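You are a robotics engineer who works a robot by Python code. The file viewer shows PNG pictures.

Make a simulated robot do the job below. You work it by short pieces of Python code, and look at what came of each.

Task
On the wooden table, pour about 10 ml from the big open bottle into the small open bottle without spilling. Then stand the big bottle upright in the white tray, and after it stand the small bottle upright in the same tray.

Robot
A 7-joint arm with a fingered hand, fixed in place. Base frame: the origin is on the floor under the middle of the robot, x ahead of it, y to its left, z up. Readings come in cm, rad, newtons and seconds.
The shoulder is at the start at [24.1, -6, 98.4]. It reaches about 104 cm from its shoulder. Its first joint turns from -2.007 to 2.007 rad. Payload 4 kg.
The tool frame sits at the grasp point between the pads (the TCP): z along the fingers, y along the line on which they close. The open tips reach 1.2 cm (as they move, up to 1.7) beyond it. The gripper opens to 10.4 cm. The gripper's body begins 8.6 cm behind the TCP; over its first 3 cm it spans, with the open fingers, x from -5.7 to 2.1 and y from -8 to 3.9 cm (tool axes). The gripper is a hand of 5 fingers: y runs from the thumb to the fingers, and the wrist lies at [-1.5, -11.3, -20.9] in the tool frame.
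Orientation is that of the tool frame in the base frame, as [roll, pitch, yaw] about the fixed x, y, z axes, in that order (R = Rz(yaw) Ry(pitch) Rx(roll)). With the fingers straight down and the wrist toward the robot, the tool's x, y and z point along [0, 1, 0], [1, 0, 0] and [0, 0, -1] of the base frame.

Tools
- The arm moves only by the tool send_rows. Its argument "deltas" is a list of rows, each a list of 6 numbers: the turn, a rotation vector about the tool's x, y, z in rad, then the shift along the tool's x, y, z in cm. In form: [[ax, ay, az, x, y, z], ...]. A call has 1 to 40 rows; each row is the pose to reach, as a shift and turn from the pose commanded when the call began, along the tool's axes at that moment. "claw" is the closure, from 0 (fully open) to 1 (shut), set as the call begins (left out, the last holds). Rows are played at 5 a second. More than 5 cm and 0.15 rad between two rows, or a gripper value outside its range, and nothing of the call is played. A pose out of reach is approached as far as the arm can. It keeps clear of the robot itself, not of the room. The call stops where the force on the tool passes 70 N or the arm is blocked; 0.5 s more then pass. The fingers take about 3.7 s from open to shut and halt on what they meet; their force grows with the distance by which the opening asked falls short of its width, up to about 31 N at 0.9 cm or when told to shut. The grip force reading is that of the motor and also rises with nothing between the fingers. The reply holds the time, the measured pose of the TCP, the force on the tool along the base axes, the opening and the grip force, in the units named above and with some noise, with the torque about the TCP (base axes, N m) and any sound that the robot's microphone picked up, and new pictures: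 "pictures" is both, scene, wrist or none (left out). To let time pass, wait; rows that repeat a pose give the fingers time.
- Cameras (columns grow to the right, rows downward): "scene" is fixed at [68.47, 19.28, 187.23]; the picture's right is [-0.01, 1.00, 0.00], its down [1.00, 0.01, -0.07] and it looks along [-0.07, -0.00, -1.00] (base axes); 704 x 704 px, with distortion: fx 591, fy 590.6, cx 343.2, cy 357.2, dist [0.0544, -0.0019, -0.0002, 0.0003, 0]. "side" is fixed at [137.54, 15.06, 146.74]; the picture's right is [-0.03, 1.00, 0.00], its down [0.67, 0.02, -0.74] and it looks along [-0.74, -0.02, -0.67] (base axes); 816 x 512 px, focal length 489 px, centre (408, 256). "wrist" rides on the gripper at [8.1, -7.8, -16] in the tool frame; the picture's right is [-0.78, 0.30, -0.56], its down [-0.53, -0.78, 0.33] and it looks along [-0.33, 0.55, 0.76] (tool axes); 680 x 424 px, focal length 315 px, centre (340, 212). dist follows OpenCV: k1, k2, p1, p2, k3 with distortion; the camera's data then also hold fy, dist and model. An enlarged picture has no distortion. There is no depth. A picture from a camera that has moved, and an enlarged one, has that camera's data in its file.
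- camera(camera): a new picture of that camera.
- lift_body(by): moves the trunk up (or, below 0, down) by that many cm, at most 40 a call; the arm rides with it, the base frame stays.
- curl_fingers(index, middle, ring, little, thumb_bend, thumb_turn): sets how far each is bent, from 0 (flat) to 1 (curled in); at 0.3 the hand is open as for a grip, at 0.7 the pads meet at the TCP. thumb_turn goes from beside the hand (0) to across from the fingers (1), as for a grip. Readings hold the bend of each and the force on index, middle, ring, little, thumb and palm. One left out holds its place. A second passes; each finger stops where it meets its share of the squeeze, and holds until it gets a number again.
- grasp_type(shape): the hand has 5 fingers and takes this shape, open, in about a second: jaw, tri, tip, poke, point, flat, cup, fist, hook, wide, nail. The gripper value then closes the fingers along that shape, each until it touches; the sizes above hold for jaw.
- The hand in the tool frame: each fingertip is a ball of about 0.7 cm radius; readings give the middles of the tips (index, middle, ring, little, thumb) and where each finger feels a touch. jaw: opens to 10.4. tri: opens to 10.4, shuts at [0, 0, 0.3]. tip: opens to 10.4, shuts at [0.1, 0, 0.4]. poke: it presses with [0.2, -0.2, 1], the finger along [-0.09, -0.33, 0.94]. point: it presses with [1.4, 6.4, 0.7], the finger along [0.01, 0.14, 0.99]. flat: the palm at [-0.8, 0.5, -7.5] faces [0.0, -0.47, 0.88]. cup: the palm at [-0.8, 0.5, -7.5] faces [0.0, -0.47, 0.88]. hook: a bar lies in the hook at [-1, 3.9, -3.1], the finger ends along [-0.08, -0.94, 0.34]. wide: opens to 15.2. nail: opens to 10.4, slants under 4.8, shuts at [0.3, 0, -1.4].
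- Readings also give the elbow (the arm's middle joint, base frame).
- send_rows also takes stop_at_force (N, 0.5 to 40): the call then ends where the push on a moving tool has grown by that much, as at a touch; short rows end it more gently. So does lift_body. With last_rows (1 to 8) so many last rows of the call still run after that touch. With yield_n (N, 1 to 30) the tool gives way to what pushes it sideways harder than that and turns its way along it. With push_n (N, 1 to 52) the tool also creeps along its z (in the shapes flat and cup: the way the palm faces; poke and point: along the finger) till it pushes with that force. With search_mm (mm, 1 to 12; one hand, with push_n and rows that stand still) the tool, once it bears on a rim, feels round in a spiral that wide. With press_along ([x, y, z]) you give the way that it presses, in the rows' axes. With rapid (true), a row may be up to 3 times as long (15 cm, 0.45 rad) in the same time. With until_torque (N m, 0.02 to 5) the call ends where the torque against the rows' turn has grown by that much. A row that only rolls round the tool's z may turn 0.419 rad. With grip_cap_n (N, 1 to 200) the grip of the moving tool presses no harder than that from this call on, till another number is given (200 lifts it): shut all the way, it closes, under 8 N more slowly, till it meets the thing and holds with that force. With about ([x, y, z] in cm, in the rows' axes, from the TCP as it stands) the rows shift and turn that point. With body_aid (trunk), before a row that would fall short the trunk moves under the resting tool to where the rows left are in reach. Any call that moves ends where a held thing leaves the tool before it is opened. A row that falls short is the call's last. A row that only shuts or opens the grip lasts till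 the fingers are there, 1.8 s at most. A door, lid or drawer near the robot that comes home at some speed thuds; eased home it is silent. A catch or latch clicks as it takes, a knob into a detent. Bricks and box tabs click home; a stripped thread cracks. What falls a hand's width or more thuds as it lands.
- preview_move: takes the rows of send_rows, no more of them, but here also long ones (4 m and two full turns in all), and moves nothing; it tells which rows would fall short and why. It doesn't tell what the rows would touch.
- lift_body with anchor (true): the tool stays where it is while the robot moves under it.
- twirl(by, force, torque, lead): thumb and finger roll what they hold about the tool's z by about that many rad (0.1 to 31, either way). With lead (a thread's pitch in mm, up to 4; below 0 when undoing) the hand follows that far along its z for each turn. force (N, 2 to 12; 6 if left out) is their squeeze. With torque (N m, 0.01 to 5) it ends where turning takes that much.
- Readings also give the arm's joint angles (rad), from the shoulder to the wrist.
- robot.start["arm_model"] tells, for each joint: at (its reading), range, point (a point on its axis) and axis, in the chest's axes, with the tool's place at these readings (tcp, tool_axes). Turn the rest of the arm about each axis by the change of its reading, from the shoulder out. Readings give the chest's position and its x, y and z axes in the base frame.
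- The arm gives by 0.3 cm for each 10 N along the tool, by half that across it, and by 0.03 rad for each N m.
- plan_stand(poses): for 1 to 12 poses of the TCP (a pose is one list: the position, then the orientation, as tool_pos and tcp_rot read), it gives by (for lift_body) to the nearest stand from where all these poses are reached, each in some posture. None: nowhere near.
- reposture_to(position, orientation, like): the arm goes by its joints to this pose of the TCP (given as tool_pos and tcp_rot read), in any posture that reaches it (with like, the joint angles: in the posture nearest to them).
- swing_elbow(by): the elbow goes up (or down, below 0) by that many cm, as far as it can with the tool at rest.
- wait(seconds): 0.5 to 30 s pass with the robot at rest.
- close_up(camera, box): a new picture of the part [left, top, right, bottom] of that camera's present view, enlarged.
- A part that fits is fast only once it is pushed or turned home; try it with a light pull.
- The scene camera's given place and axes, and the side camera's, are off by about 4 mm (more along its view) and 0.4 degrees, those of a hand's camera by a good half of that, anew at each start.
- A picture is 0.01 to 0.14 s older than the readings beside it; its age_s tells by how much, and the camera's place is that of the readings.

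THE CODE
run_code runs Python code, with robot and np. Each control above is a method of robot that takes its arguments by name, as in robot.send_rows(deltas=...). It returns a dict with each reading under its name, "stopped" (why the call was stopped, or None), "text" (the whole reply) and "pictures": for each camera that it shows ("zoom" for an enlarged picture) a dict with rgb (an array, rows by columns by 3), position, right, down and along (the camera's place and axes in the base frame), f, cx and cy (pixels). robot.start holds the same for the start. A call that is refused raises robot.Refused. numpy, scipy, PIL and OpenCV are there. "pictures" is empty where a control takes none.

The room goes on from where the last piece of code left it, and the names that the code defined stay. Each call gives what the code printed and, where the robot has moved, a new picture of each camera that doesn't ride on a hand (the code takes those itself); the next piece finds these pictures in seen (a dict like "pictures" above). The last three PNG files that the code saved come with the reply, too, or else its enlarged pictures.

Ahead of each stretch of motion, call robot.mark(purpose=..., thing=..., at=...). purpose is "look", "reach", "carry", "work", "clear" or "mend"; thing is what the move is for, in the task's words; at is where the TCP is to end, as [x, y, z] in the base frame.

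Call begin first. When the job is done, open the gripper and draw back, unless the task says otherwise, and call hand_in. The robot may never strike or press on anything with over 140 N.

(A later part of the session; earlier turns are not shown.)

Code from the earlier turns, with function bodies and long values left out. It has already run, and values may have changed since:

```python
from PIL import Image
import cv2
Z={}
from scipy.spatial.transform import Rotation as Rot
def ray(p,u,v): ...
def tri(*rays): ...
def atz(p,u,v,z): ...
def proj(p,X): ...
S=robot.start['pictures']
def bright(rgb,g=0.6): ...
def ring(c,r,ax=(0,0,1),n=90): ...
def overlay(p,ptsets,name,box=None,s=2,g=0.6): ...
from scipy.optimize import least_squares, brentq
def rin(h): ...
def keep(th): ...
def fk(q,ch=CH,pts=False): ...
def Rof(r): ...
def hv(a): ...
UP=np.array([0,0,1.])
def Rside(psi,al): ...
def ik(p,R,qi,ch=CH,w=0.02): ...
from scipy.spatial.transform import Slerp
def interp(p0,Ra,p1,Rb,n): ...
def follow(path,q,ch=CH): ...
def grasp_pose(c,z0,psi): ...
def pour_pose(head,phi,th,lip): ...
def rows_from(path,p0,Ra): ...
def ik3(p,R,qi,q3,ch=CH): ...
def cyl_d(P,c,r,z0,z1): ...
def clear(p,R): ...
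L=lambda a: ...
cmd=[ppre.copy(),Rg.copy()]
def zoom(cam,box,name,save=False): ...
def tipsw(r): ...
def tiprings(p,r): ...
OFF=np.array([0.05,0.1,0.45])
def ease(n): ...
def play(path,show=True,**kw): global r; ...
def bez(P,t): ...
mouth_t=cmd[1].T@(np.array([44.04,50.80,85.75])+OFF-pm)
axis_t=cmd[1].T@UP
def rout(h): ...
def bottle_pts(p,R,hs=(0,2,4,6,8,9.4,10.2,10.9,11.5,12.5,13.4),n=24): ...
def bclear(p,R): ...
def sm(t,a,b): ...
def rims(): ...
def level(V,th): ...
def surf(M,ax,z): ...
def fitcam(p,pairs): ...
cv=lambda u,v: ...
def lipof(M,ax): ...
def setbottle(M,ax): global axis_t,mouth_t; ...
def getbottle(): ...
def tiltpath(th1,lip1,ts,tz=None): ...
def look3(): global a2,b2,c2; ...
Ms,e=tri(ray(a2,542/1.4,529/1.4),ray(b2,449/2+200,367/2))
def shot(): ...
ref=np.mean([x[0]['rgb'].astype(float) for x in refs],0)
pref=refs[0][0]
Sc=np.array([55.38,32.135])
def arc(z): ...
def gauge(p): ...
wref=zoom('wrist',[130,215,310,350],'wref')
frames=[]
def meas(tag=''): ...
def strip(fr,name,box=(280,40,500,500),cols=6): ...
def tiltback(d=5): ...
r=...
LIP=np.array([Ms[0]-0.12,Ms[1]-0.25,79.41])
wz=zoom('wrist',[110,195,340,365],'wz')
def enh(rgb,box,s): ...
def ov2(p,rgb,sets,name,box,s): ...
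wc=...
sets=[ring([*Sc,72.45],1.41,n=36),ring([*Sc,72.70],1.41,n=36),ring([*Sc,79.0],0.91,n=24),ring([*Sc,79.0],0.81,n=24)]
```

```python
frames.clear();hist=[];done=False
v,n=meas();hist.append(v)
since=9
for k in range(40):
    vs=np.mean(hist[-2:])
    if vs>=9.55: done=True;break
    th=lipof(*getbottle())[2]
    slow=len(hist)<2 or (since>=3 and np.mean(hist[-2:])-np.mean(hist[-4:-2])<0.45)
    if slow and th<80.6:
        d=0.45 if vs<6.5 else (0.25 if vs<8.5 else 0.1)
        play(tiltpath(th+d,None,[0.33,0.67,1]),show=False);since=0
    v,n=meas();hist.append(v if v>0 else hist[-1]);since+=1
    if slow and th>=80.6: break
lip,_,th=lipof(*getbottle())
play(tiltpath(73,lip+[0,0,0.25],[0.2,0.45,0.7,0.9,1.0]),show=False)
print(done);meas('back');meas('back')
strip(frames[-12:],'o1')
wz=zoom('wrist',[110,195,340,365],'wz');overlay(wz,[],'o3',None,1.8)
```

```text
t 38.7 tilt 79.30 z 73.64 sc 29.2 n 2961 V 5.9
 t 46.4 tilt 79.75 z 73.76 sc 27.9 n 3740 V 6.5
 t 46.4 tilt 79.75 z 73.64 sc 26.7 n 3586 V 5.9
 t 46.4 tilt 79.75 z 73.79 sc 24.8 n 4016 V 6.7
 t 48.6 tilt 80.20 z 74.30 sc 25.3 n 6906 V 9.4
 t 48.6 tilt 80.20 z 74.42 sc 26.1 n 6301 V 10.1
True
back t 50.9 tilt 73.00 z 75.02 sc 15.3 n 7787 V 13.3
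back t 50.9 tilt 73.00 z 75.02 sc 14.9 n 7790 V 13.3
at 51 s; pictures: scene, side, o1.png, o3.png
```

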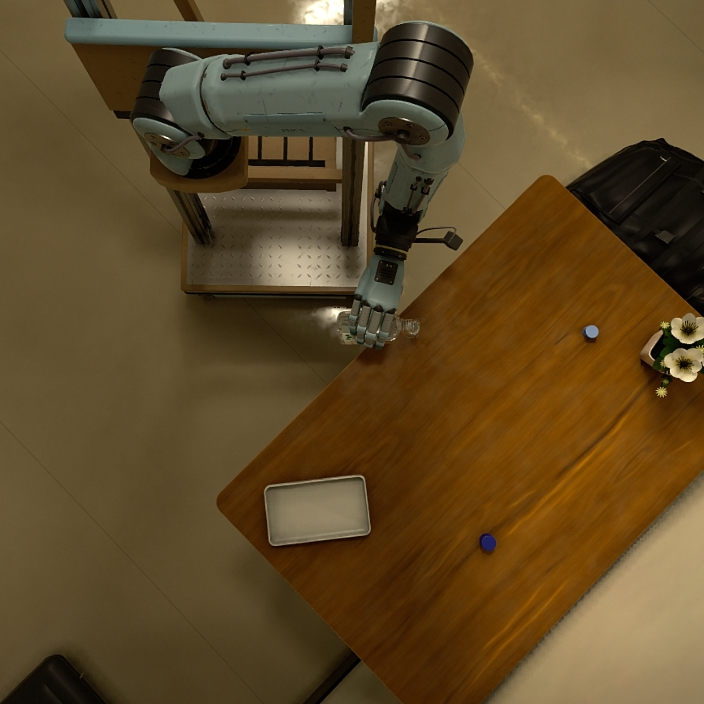

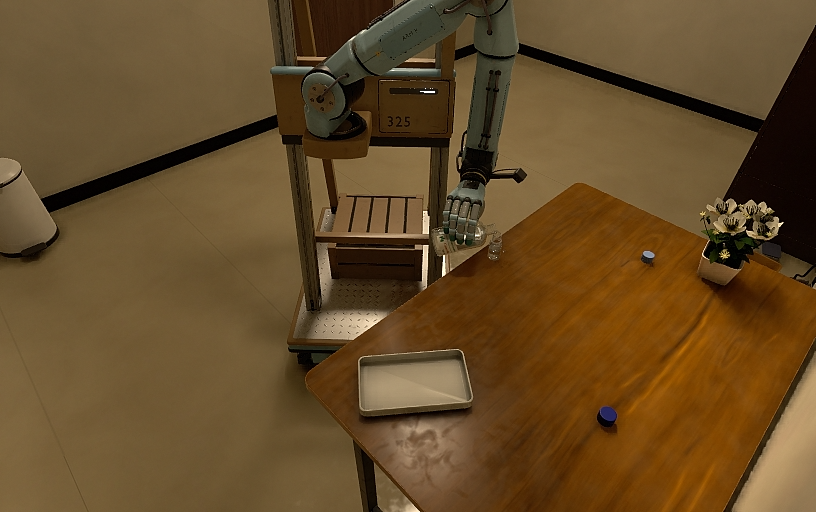

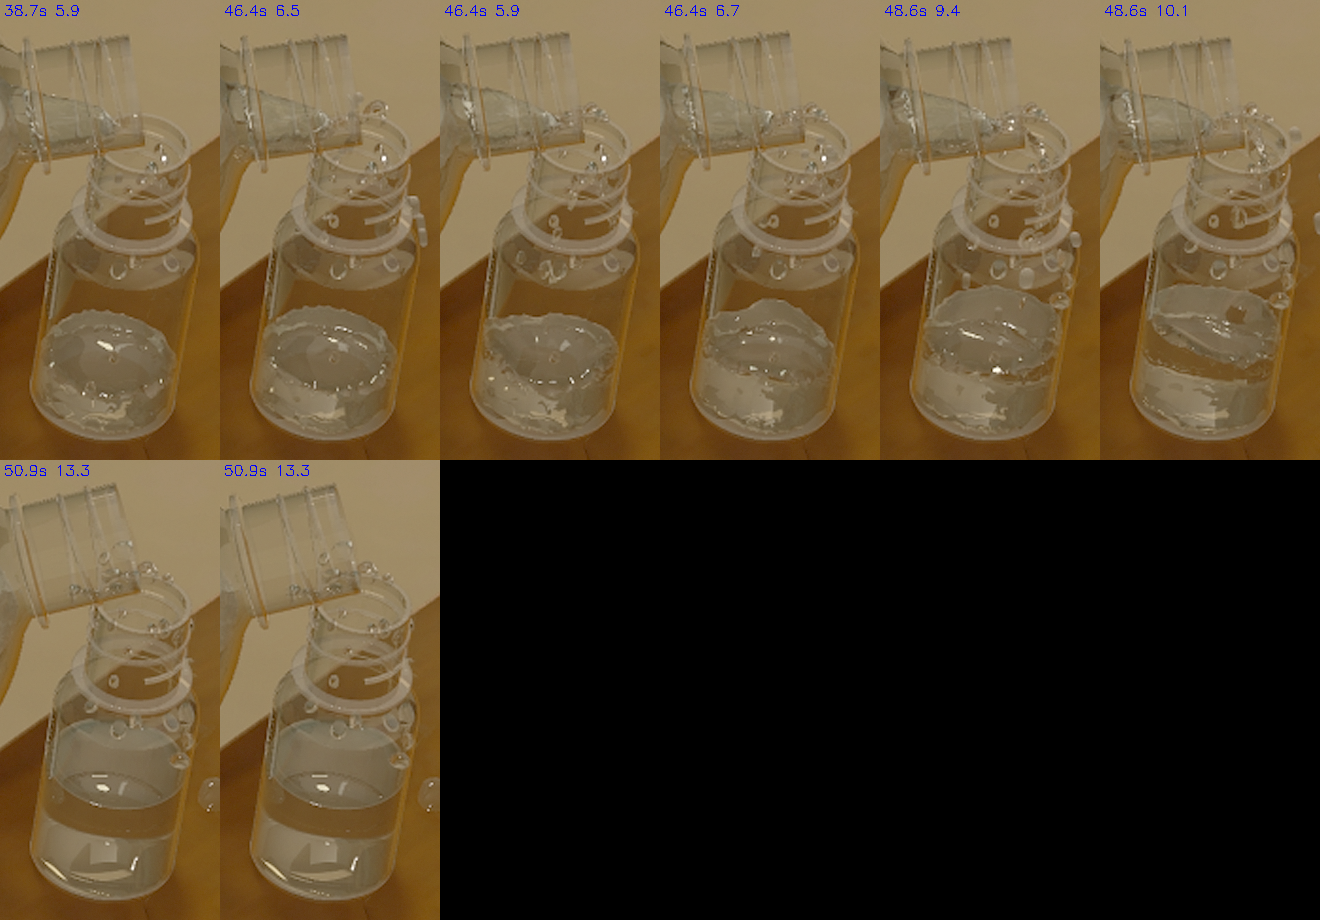

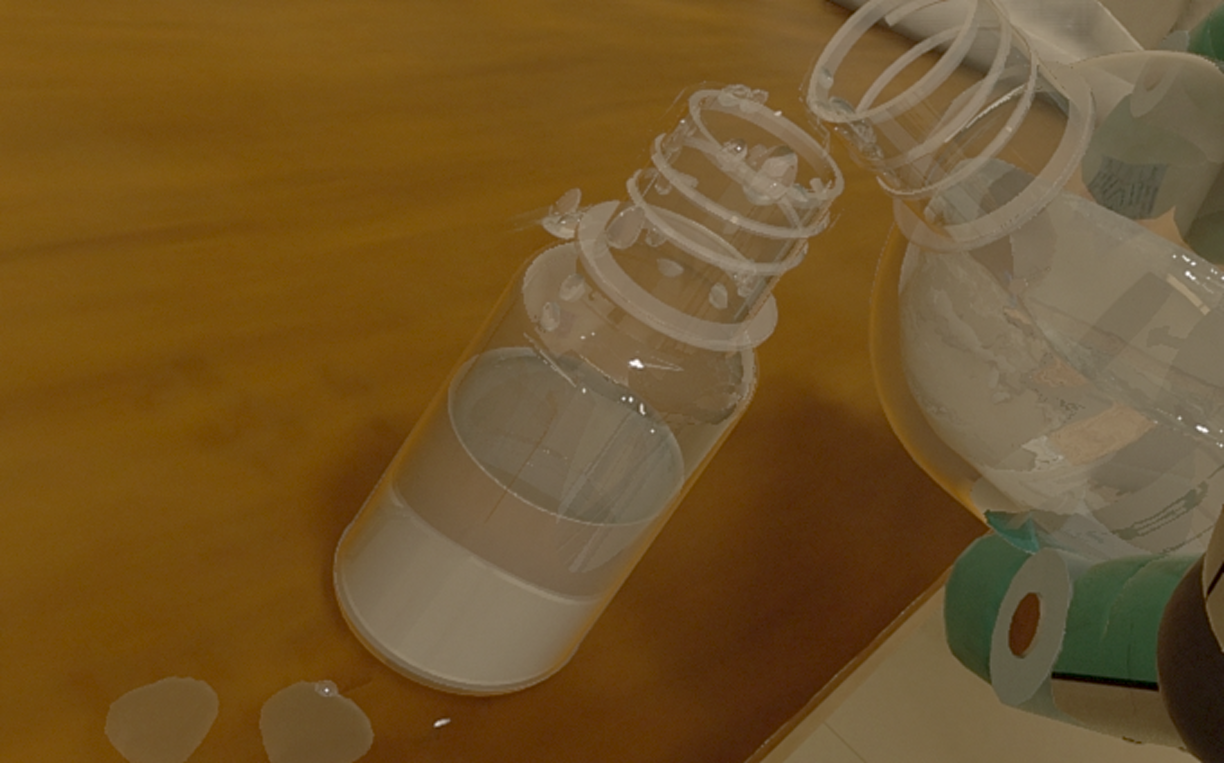

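```python
p=shot()[0]
sets=[ring([*Sc,74.9],1.31,n=36),ring([*Sc,72.6],1.31,n=36)]
ov2(p,p['rgb'],sets,'o1',[290,270,500,495],4.5)
wz=zoom('wrist',[120,215,320,365],'wz');ov2(wz,wz['rgb'],[],'o2',[150,0,560,424],2.6)
a=zoom('scene',[385,295,455,365],'a');overlay(a,[],'o3',None,1.5)
```

```text
at 51 s; pictures: o1.png, o2.png, o3.png
```

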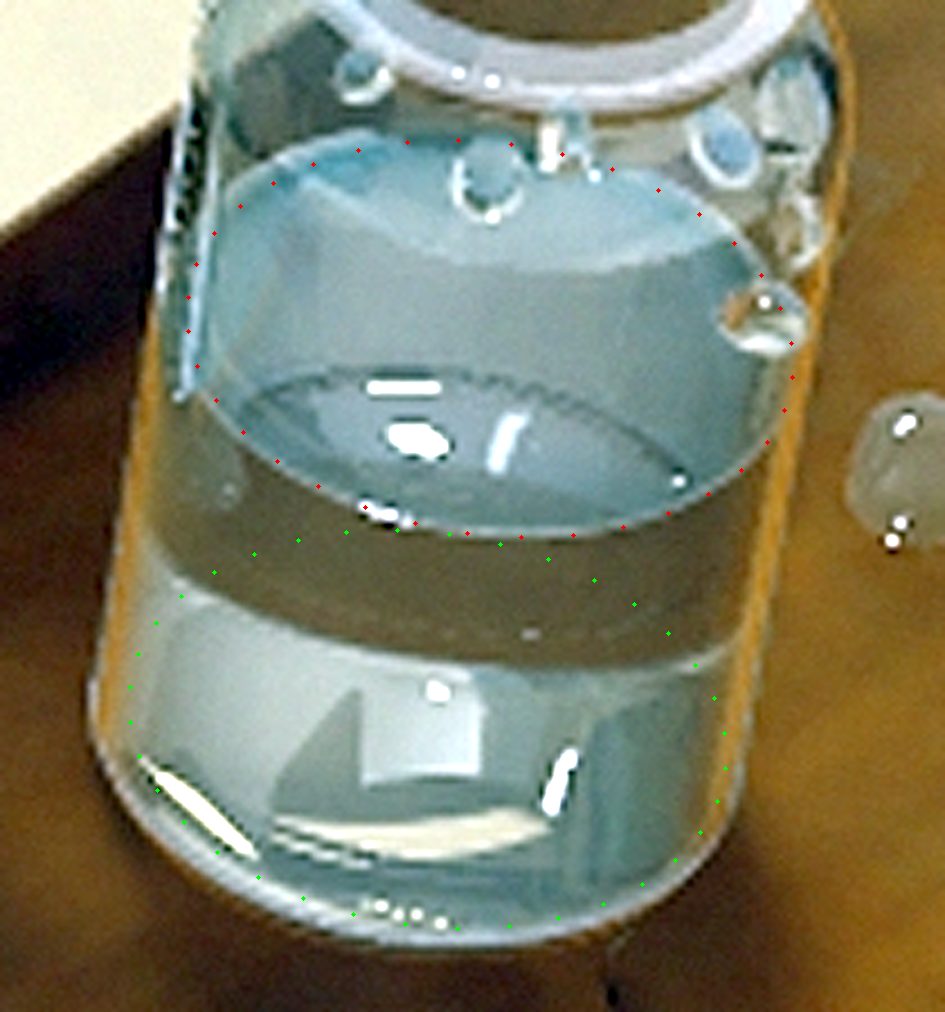

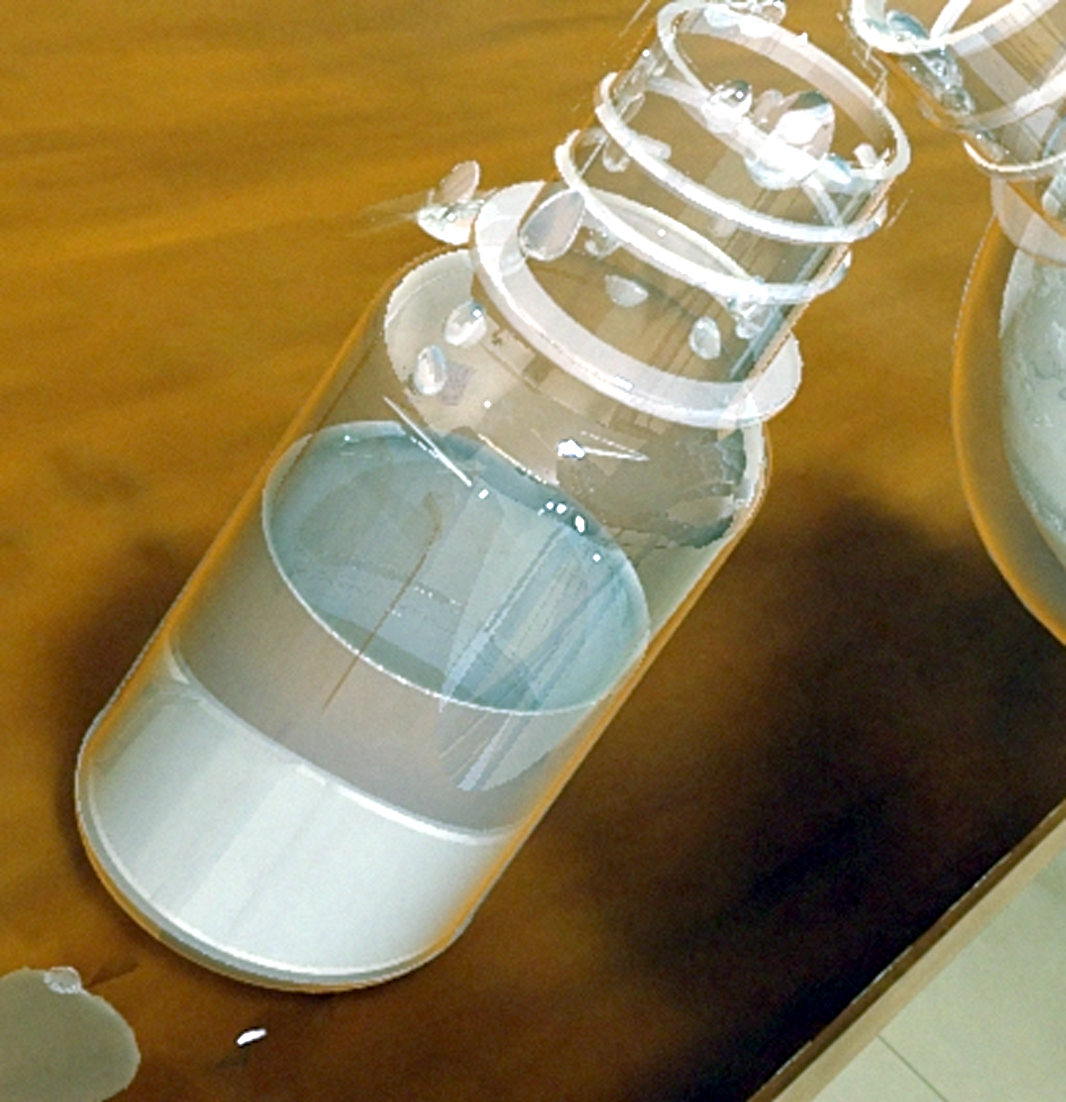

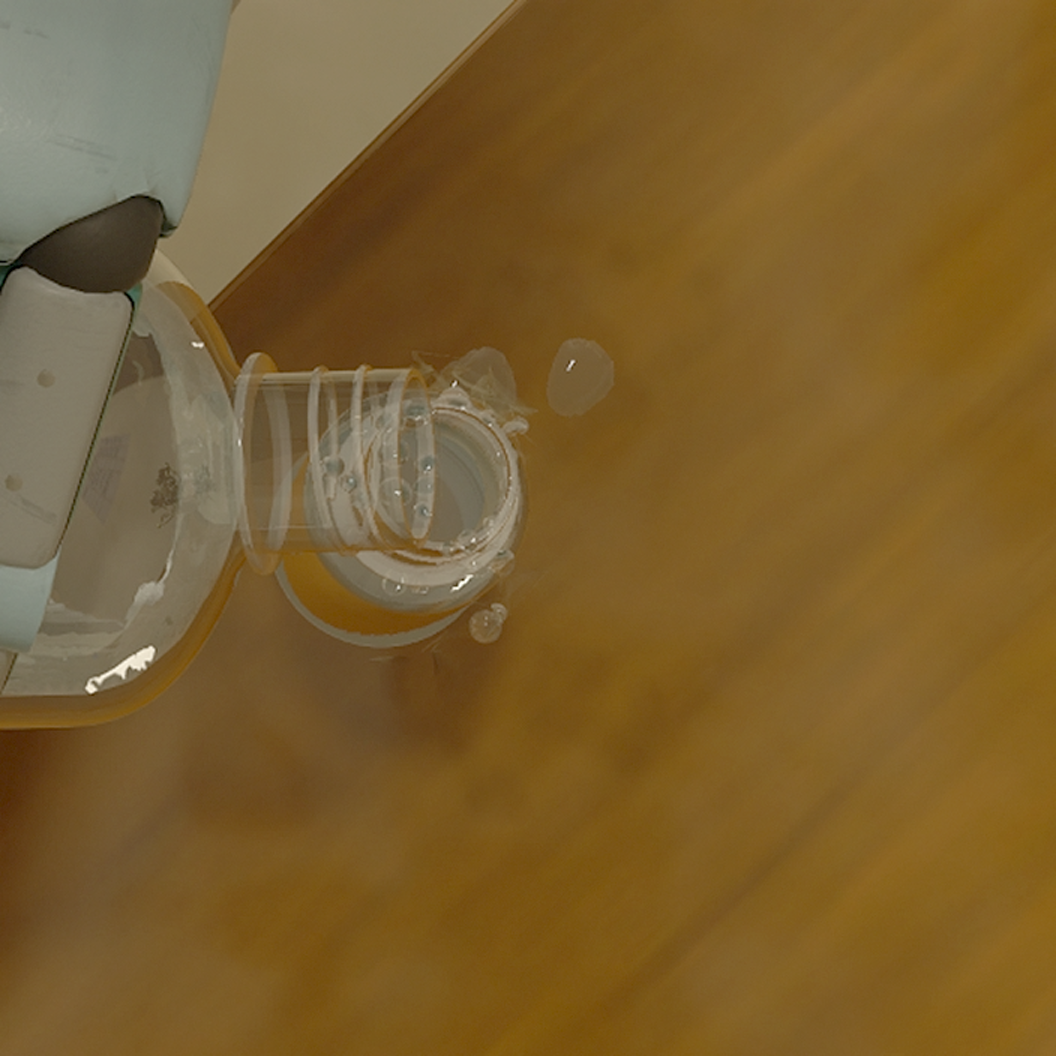

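```python
wz=zoom('wrist',[150,205,290,350],'wz')
ov2(wz,wz['rgb'],[],'o1',[170,0,520,424],2.6)
w1=zoom('wrist',[160,255,260,326],'w1');ov2(w1,w1['rgb'],[],'o2',[0,0,680,424],2)
w2=zoom('wrist',[140,290,240,361],'w2');ov2(w2,w2['rgb'],[],'o3',[0,0,680,424],2)
```

```text
at 51 s; pictures: o1.png, o2.png, o3.png
```

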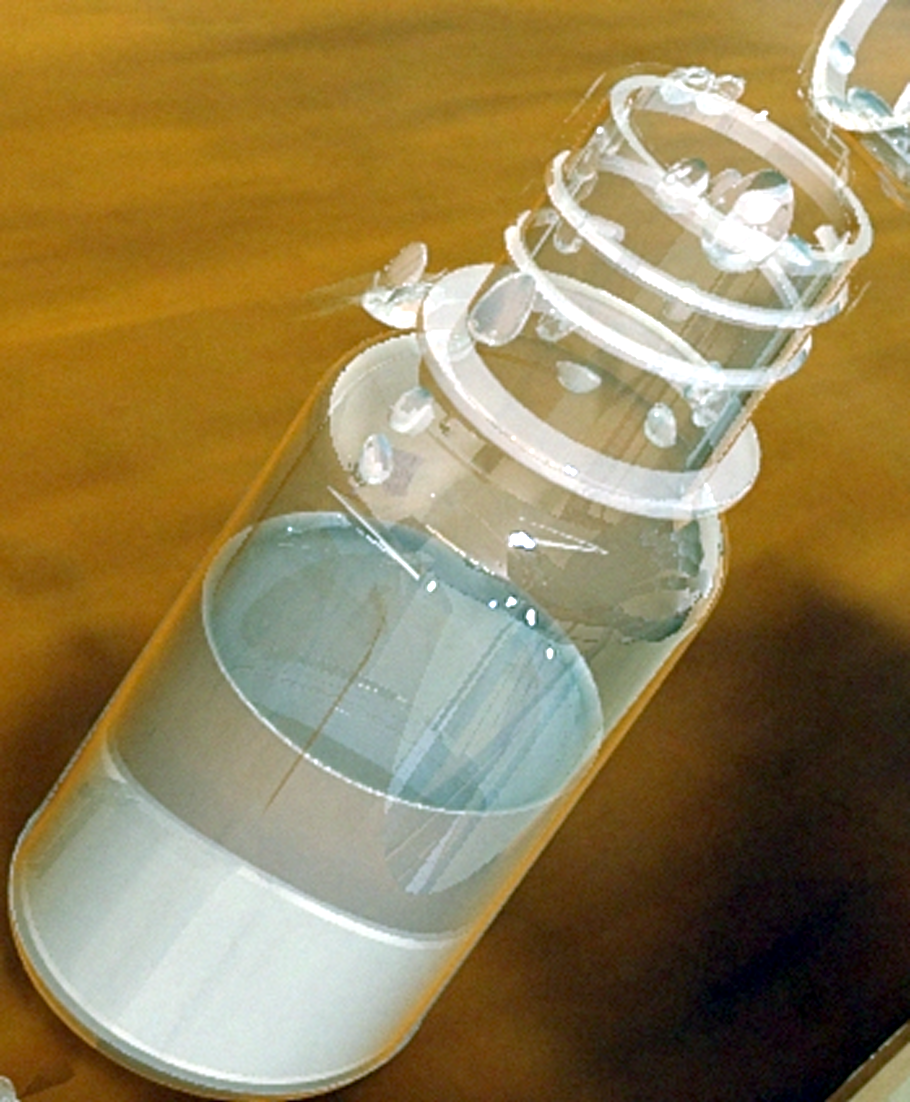

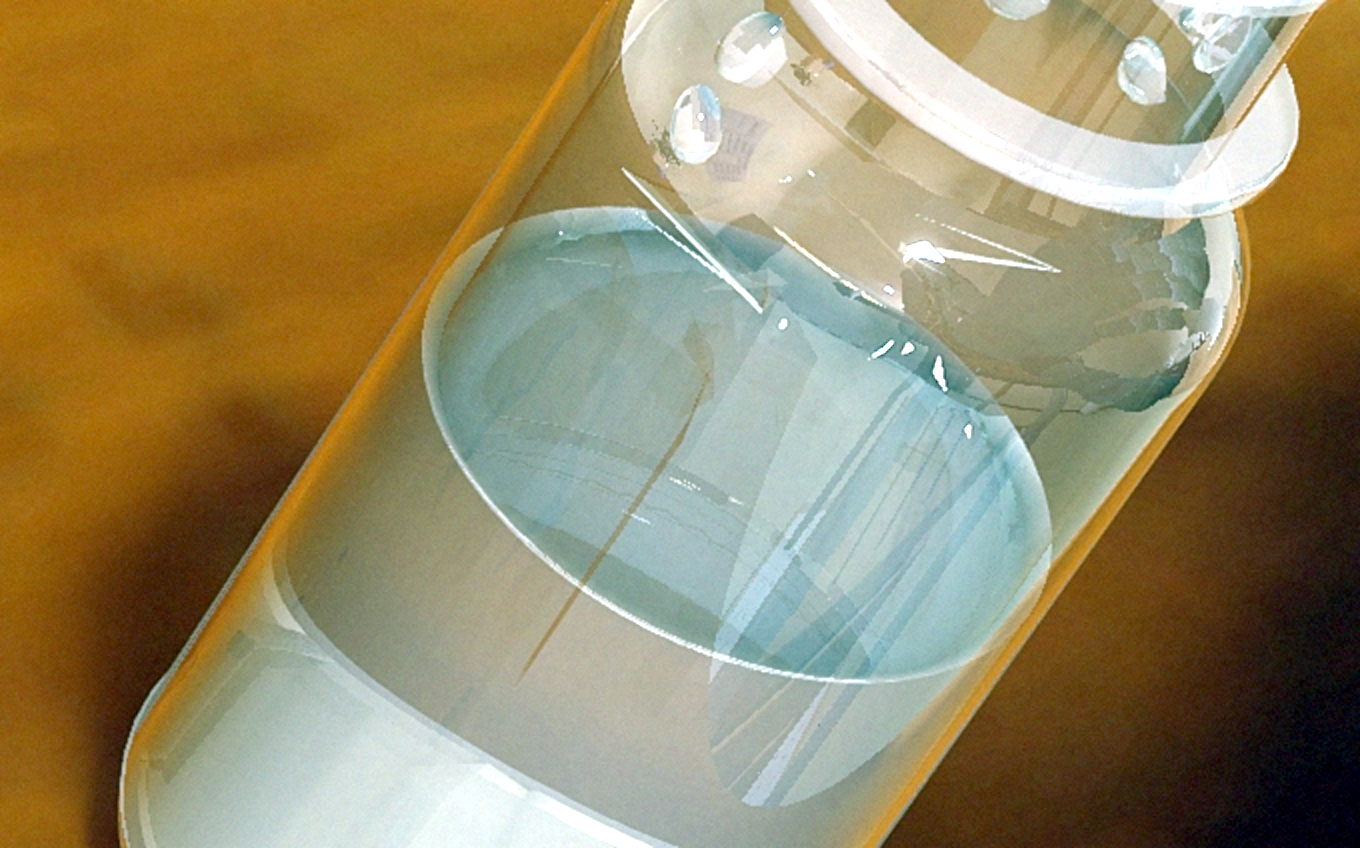

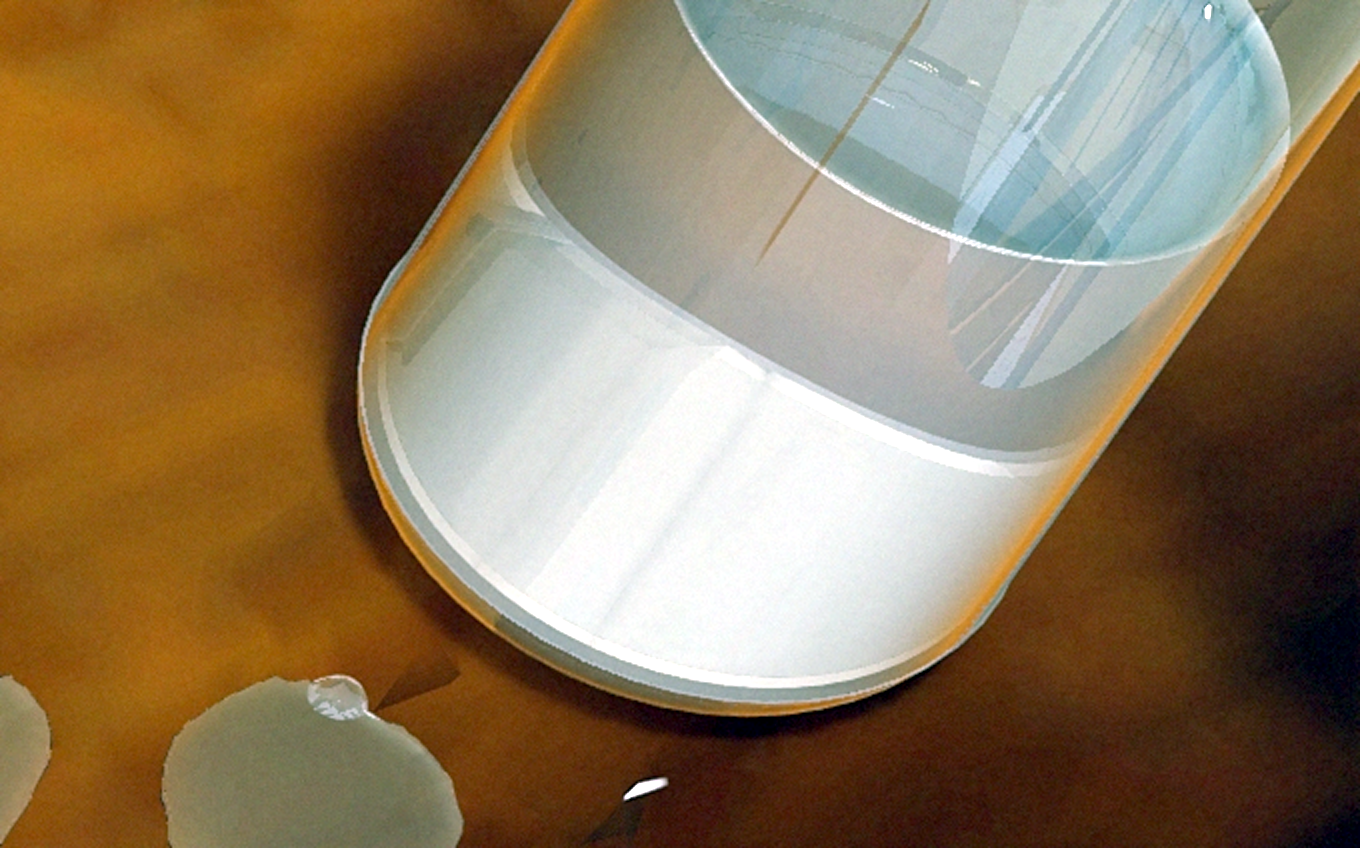

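```python
def rays(p,pts,s,o=(0,0)): return np.array([ray(p,u/s+o[0],v/s+o[1])[1] for u,v in pts])
O=np.array(w1['position'])
Ds=rays(w1,[(422,340),(450,268),(520,220),(600,206),(700,220),(900,315),(1000,405),(1052,530),(1030,615),(950,670),(860,683),(720,660),(580,588),(470,480)],2)
Db=rays(w2,[(378,380),(392,455),(440,530),(520,605),(620,660),(740,688),(850,682),(930,650)],2)
Dm=rays(wz,[(610,100),(625,80),(660,76),(800,135),(850,185),(872,232),(855,259),(820,264),(660,185),(625,140)],2.6,(170,0))
Do=rays(w2,[(360,370),(372,310),(385,480),(500,615),(620,680),(760,704),(880,688),(960,645),(1000,600)],2)
def rad(D,c,z):
    P=O+D*((z-O[2])/D[:,2])[:,None];return np.linalg.norm(P[:,:2]-c,axis=1)
def res(x):
    c=x[:2];zm,zs,zb,rs,rm,zo=x[2:]
    return np.r_[rad(Ds,c,zs)-rs,rad(Db,c,zb)-rs,rad(Dm,c,zm)-rm,rad(Do,c,zo)-1.42,(zm-zo-6.43)*3]
s=least_squares(res,[55.1,31.9,79.5,75.4,73.1,1.31,0.9,73.05]);print(s.x,np.abs(s.fun).max())
zm,zs,zb,rs=s.x[2:6];print('height',zs-zb,'r',rs,'V to meniscus edge',np.pi*rs*rs*(zs-zb),'below mouth',zm-zs,zm-zb)
```

```text
[55.09  31.839 79.411 75.341 73.019  1.37   0.948 72.982] 0.07623955214583411
height 2.3214543540732393 r 1.369597203946656 V to meniscus edge 13.680303828902396 below mouth 4.070488291408765 6.391942645482004
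at 51 s; pictures: none, as the robot has not moved
```

```python
side_12=p
def align(R,a_t):
    a=R@a_t;v=np.cross(a,UP);return Rot.from_rotvec(v/np.linalg.norm(v)*np.arcsin(np.linalg.norm(v))).as_matrix()@R
B2=np.array([73,22.5])
R2=align(Rside(60,20),axis_t);p2=np.array([*B2,85.75])+OFF-R2@mouth_t
p2h=p2+0.9*UP
sl=Slerp([0,1],Rot.from_matrix([cmd[1],R2]))
path=[(bez([cmd[0],cmd[0]+[0,-1,6],p2h+[-5,0,5],p2h+[0,0,4],p2h],t),sl(min(1,np.sin(min(t/0.85,1)*np.pi/2))).as_matrix()) for t in ease(24)]
q=np.array(r['joint angles']);Rp=cmd[1]
for pp,R in path:
    q,e=ik(pp,R,q);print(pp,bclear(pp,R),clear(pp-OFF,R)[1:],q,round(e,2),round(Rot.from_matrix(R@Rp.T).magnitude(),3));Rp=R
print(robot.preview_move(deltas=[L(x) for x in rows_from(path,*cmd)])['text'])
```

```text
[56.193 25.857 78.431] (0.61, 1.45) [3.8, 0.5] [-1.267  0.84   0.041  2.342  1.521 -1.424  0.088] 0.0 0.012
[56.219 25.798 78.772] (1.14, 1.59) [3.8, 0.9] [-1.261  0.823  0.042  2.359  1.505 -1.413  0.12 ] 0.0 0.035
[56.321 25.704 79.291] (1.44, 1.81) [3.7, 1.5] [-1.25   0.797  0.044  2.384  1.475 -1.395  0.171] 0.0 0.056
[56.565 25.579 79.94 ] (1.9, 2.07) [3.5, 2.4] [-1.232  0.766  0.045  2.416  1.431 -1.372  0.24 ] 0.0 0.074
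[57.013 25.426 80.665] (2.56, 2.35) [3.2, 3.3] [-1.207  0.73   0.044  2.452  1.369 -1.346  0.326] 0.0 0.09
[57.709 25.252 81.416] (3.5, 2.66) [2.8, 4.3] [-1.171  0.695  0.041  2.489  1.287 -1.32   0.427] 0.0 0.102
[58.671 25.064 82.146] (4.53, 2.97) [2.5, 5.4] [-1.124  0.664  0.035  2.523  1.184 -1.297  0.54 ] 0.0 0.112
[59.889 24.868 82.814] (5.81, 3.28) [2.4, 6.5] [-1.066  0.639  0.028  2.552  1.062 -1.28   0.661] 0.0 0.117
[61.322 24.674 83.386] (6.96, 3.57) [2.8, 7.4] [-1.133  0.628 -0.125  2.566  0.926 -1.199  0.834] 0.18 0.118
[62.907 24.489 83.838] (8.15, 3.85) [3.8, 8.3] [-1.906  1.122 -1.107  2.566  0.341 -0.689  1.868] 0.47 0.115
[64.568 24.32  84.153] (9.32, 4.07) [5.0, 9.0] [-1.905  1.305 -1.226  2.566  0.06  -0.771  2.31 ] 0.41 0.107
[66.222 24.172 84.325] (10.37, 4.24) [6.4, 9.0] [-1.817  1.291 -1.205  2.566  0.053 -0.9    2.359] 0.0 0.097
[67.791 24.049 84.351] (11.31, 4.31) [7.7, 8.5] [-1.737  1.283 -1.183  2.547  0.048 -0.991  2.4  ] 0.0 0.083
[69.21  23.952 84.24 ] (12.25, 4.26) [8.8, 8.0] [-1.669  1.281 -1.162  2.524  0.045 -1.062  2.436] 0.0 0.067
[70.432 23.879 84.005] (13.08, 4.1) [9.8, 7.4] [-1.615  1.285 -1.144  2.5    0.045 -1.112  2.463] 0.0 0.051
[71.43  23.828 83.663] (13.81, 3.82) [10.5, 6.9] [-1.575  1.293 -1.129  2.477  0.047 -1.146  2.482] 0.0 0.034
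[72.2   23.796 83.24 ] (14.4, 3.43) [11.1, 6.3] [-1.546  1.302 -1.116  2.458  0.051 -1.165  2.494] 0.0 0.019
[72.754 23.777 82.763] (14.86, 2.97) [11.5, 5.8] [-1.529  1.314 -1.107  2.442  0.057 -1.173  2.499] 0.0 0.007
[73.122 23.767 82.265] (15.19, 2.47) [11.7, 5.3] [-1.518  1.325 -1.099  2.43   0.065 -1.175  2.5  ] 0.0 0.0
[73.341 23.763 81.782] (15.38, 1.99) [11.8, 4.8] [-1.511  1.336 -1.09   2.421  0.074 -1.177  2.501] 0.0 0.0
[73.453 23.761 81.349] (15.48, 1.55) [11.8, 4.4] [-1.507  1.345 -1.083  2.415  0.083 -1.179  2.501] 0.0 0.0
[73.497 23.761 81.003] (15.52, 1.21) [11.8, 4.0] [-1.504  1.353 -1.076  2.411  0.091 -1.181  2.502] 0.0 0.0
[73.508 23.761 80.775] (15.53, 0.98) [11.8, 3.8] [-1.503  1.358 -1.072  2.409  0.096 -1.182  2.502] 0.0 0.0
[73.509 23.761 80.695] (15.53, 0.9) [11.8, 3.7] [-1.503  1.359 -1.07   2.408  0.098 -1.182  2.502] 0.0 0.0
would fall short: row 9, 10, 11, 12 (row 9: joint 4 at its end (1 is at the shoulder); short by 0.7 cm and 0.052 rad; another posture of the arm reaches the last pose; with body_aid the robot looks for a place from which the rows are in reach)
fingertips at the last pose, as now bent (base frame): [[76.3, 22.9, 81.1], [76.1, 22.2, 79.4], [75.9, 21.3, 78.1], [74.7, 20.0, 77.1], [70.8, 25.8, 80.8]]
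at 51 s; pictures: scene, side
```

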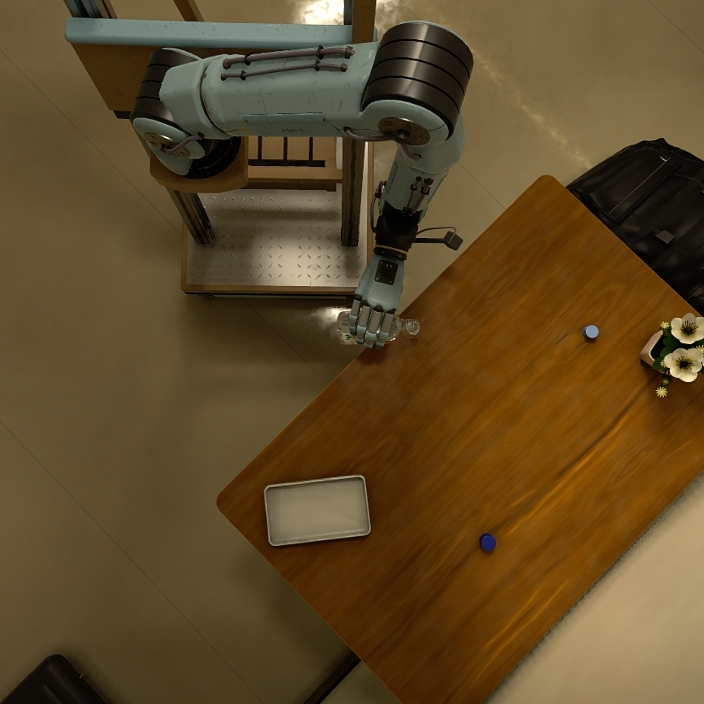

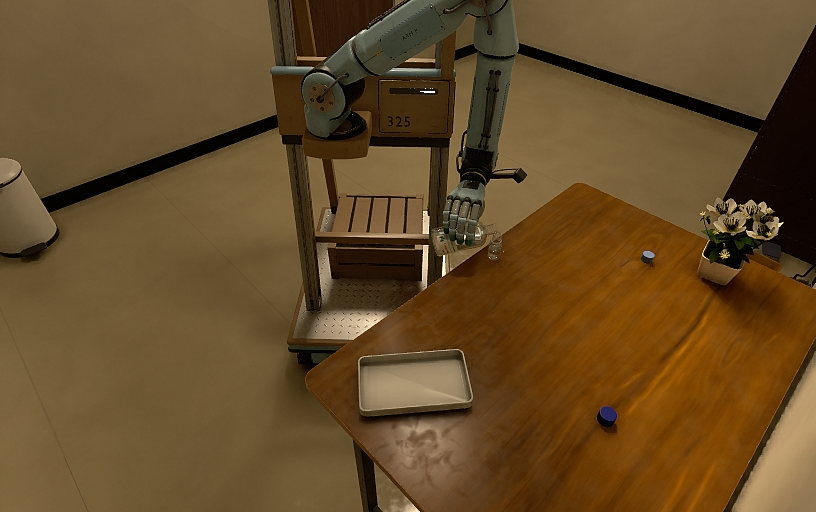

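```python
B2=np.array([74,23.0])
R2=align(Rside(52,20),axis_t);p2=np.array([*B2,85.75])+OFF-R2@mouth_t
p2h=p2+0.9*UP
sl=Slerp([0,1],Rot.from_matrix([cmd[1],R2]))
path=[(bez([cmd[0],cmd[0]+[0,-1,7],p2h+[-5,0,6],p2h+[0,0,4],p2h],t),sl(min(1,1-(1-min(t/0.93,1))**1.25)).as_matrix()) for t in ease(24)]
q=np.array(r['joint angles']);Q=[]
for pp,R in path:
    q,e=ik(pp,R,q);Q.append(q)
Q=np.array(Q);print(Q.max(0),Q[-1])
bc=np.array([bclear(*x) for x in path]);hc=np.array([clear(x[0]-OFF,x[1])[1] for x in path]);print(bc.T,hc)
pv=robot.preview_move(deltas=[L(x) for x in rows_from(path,*cmd)])['text'];print(pv)
if pv.startswith('every') and hc.min()>1.8 and Q[:,3].max()<2.55:
    robot.mark(purpose='mend',thing='big open bottle, set on the table to take back the excess',at=L(p2))
    play(path)
    M,ax=getbottle()
    sets=[ring(M,1.07,ax,30),ring(M-13.2*ax,3.1,ax,60),ring(M-4.15*ax,3.15,ax,60)]
    u,v=proj(S['scene'],M-6*ax)[0];a=zoom('scene',[u-35,v-35,u+35,v+35],'a');overlay(a,sets,'o1',None,1.4)
    u,v=proj(S['side'],M-6.5*ax)[0];b=zoom('side',[u-60,v-48,u+60,v+48],'b');overlay(b,sets,'o2',[200,0,620,512],2)
```

```text
[-0.622  0.84   0.042  2.491  1.524 -1.196  1.357] [-0.622  0.813  0.009  2.365  0.396 -1.311  1.357]
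[[ 0.61  1.14  1.43  1.89  2.58  3.52  4.6   5.88  7.19  8.54  9.86 11.11 12.35 13.36 14.13 14.79 15.29 15.66 15.91 16.05 16.14 16.18 16.19 16.2 ]
 [ 1.49  1.74  2.12  2.58  3.07  3.57  4.03  4.42  4.72  4.92  5.    4.97  4.83  4.6   4.27  3.88  3.44  2.96  2.48  2.01  1.56  1.21  0.98  0.9 ]] [ 3.9  3.8  3.7  3.5  3.2  2.8  2.5  2.4  3.   4.1  5.4  6.8  8.3  9.5 10.6 11.5 12.  11.9 11.8 11.7 11.5 11.4 11.3 11.3]
every row is in reach
fingertips at the last pose, as now bent (base frame): [[77.3, 22.9, 81.1], [77.0, 22.3, 79.4], [76.7, 21.4, 78.1], [75.3, 20.3, 77.1], [72.2, 26.6, 80.8]]
clock: 56.5
tool_pos: [74.7, 24.15, 80.73]
tcp_rot: [-3.122, -1.202, 0.89]
force: [-0.5, -0.5, -1.8]
ft_torque: [0.05, -0.01, 0.02]
grip_width: 4.5
grasp_force: 20.4
shape: jaw
bend: [0.54, 0.52, 0.51, 0.55, 0.55, 0.99]
finger forces: [9.7, 6.2, 2.2, 1.0, 20.0, 0.0]
fingertips: [[0.61, 2.82, 0.4], [-1.2, 3.1, 0.4], [-2.65, 3.27, 0.04], [-4.27, 2.92, -1.23], [0.22, -3.46, 0.26]]
touch: [[0.53, 2.5, 0.07], [-1.27, 2.63, 0.22], [-2.75, 2.88, -0.1], [-4.34, 2.39, -1.09], [0.09, -3.0, -0.14]]
joint angles: [-0.637, 0.81, -0.007, 2.365, 0.398, -1.306, 1.367]
elbow: [51.28, 13.83, 124.76]
joints allow a turn about the tool's z of: [4.189, -1.92]
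trunk travel left (down, up): [-51.9, 39.1]
chest position: [24.24, 0.08, 98.38]
chest axes: [[1.0, 0.0, -0.0011], [0.0, 1.0, -0.0004], [0.0011, 0.0004, 1.0]]
err [ 0.034 -0.036  0.035] [-0.     0.     0.001]
at 57 s; pictures: scene, side, o1.png, o2.png
```

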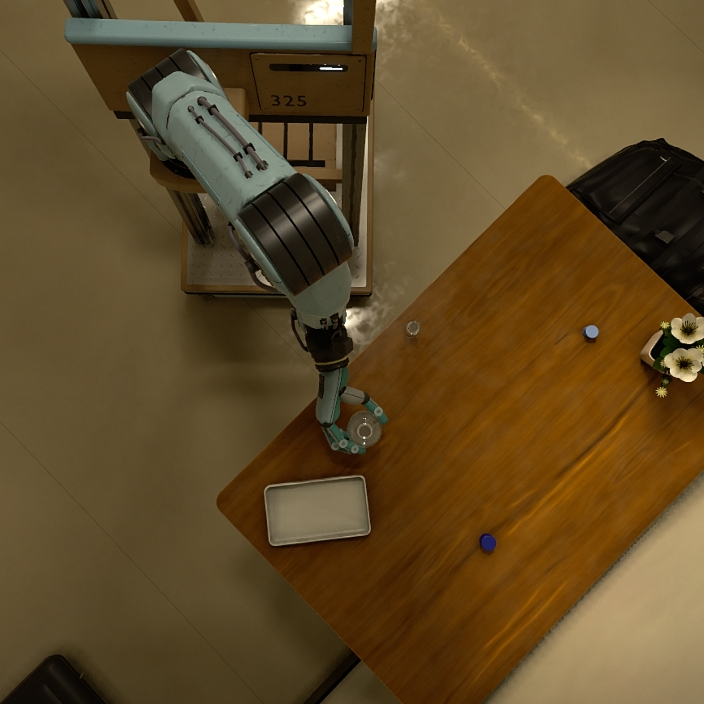

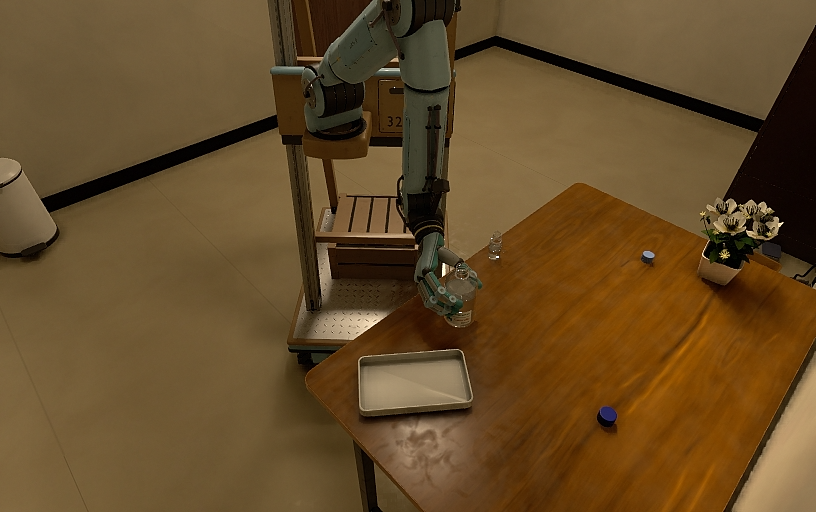

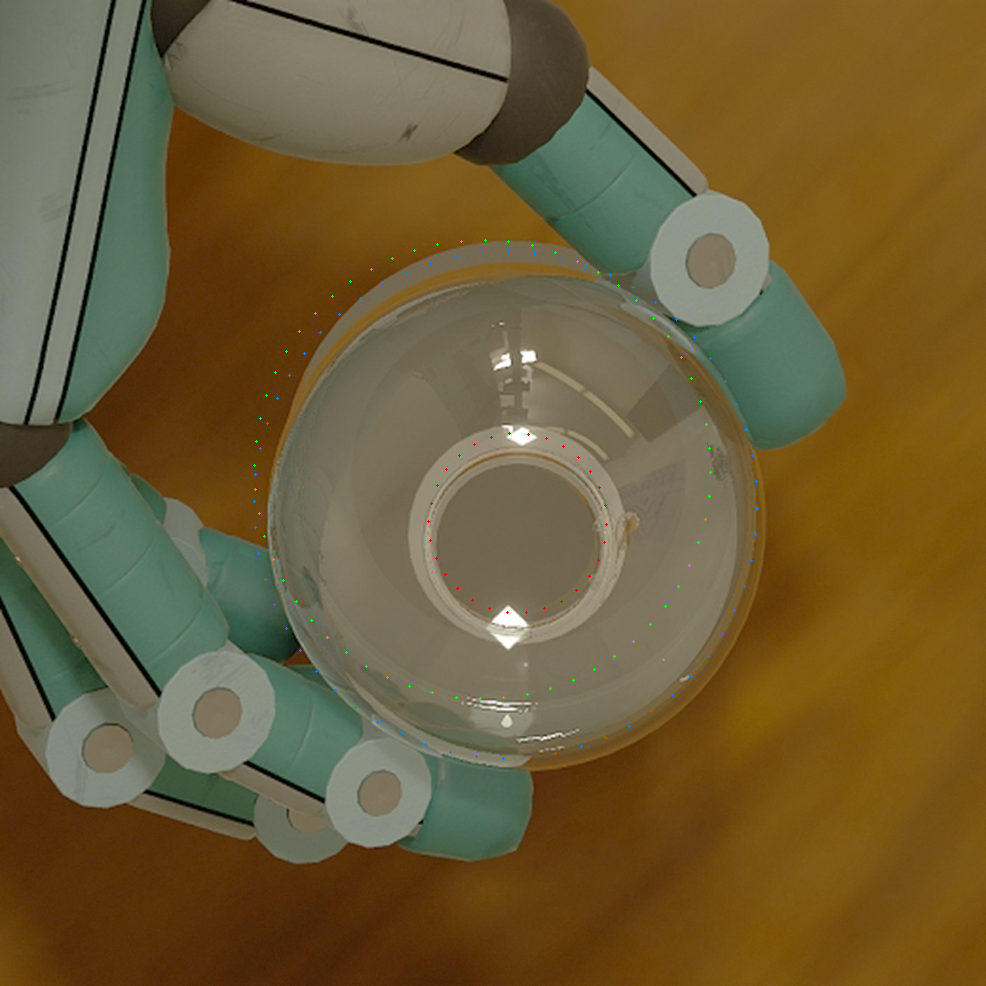

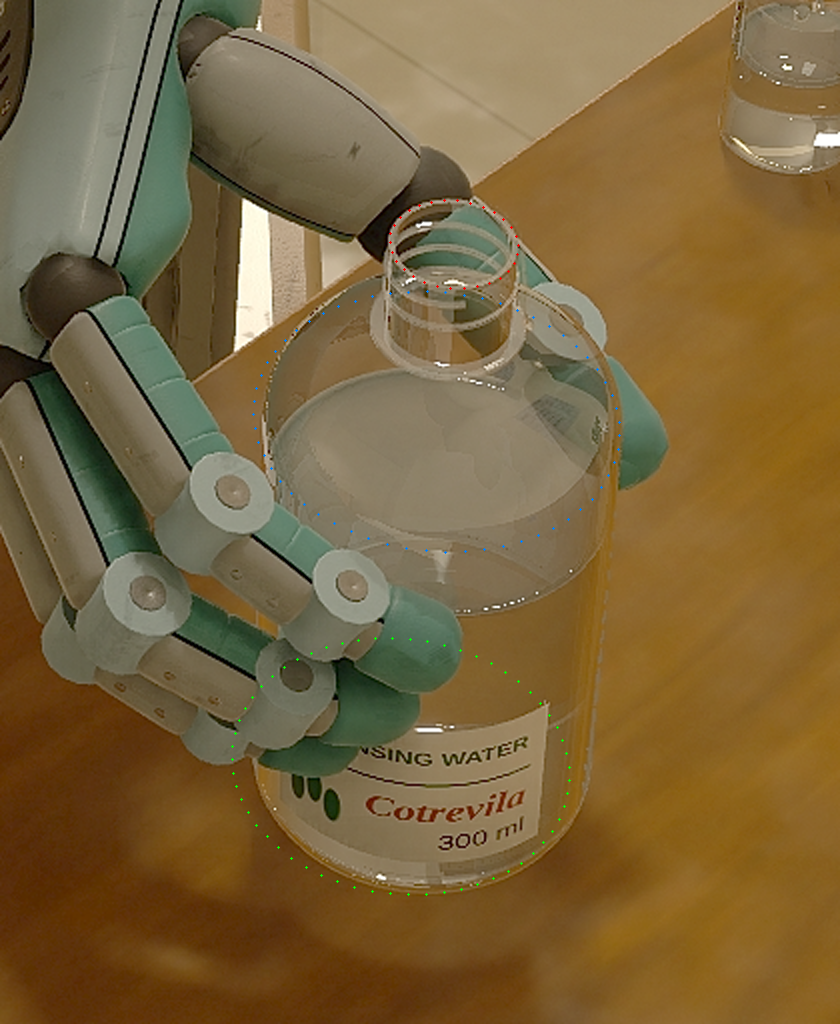

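```python
M,ax=getbottle()
Mn=M+[0.2,0,0.12];Bn=M-13.2*ax+[0,0.42,0.12];axn=(Mn-Bn)/np.linalg.norm(Mn-Bn)
setbottle(Mn,axn)
R2=align(cmd[1],axis_t);p2=np.array([74.1,23.2,85.75])+OFF-R2@mouth_t
sl=Slerp([0,1],Rot.from_matrix([cmd[1],R2]))
zs=np.array([0.2,0.4,0.55,0.7,0.8,0.9,1.0,1.1,1.2,1.3,1.4,1.5,1.6,1.7])
path=[(np.array([*(cmd[0][:2]+(p2-cmd[0])[:2]*min(1,(i+1)/3)),cmd[0][2]-z]),sl(min(1,(i+1)/3)).as_matrix()) for i,z in enumerate(zs)]
print(p2)
play(path,stop_at_force=2.5)
```

```text
[74.665 24.178 79.651]
STOPPED stopped in row 7: the force on the tool changed by as much as was asked; the commanded pose now lies on the row's line, as far along as the tool got
clock: 58.5
tool_pos: [74.58, 24.04, 79.98]
tcp_rot: [3.068, -1.185, 0.974]
force: [0.7, -0.1, -1.3]
ft_torque: [-0.03, -0.03, -0.04]
grip_width: 4.48
grasp_force: 20.2
shape: jaw
bend: [0.54, 0.52, 0.51, 0.55, 0.55, 0.99]
finger forces: [9.6, 6.4, 2.4, 1.2, 20.3, 0.1]
fingertips: [[0.61, 2.82, 0.4], [-1.2, 3.1, 0.4], [-2.65, 3.27, 0.04], [-4.27, 2.92, -1.23], [0.22, -3.46, 0.26]]
touch: [[0.57, 2.44, 0.05], [-1.17, 2.68, 0.36], [-2.78, 2.86, -0.19], [-4.25, 2.38, -1.0], [0.06, -2.97, -0.2]]
joint angles: [-0.649, 0.833, -0.014, 2.36, 0.415, -1.326, 1.34]
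elbow: [51.1, 14.43, 123.98]
joints allow a turn about the tool's z of: [4.363, -1.92]
trunk travel left (down, up): [-51.9, 39.1]
chest position: [24.24, 0.08, 98.38]
chest axes: [[1.0, 0.0, -0.0011], [0.0, 1.0, -0.0003], [0.0011, 0.0003, 1.0]]
stopped in row 7: the force on the tool changed by as much as was asked; the commanded pose now lies on the row's line, as far along as the tool got
err [0. 0. 0.] [0. 0. 0.]
at 59 s; pictures: scene, side
```

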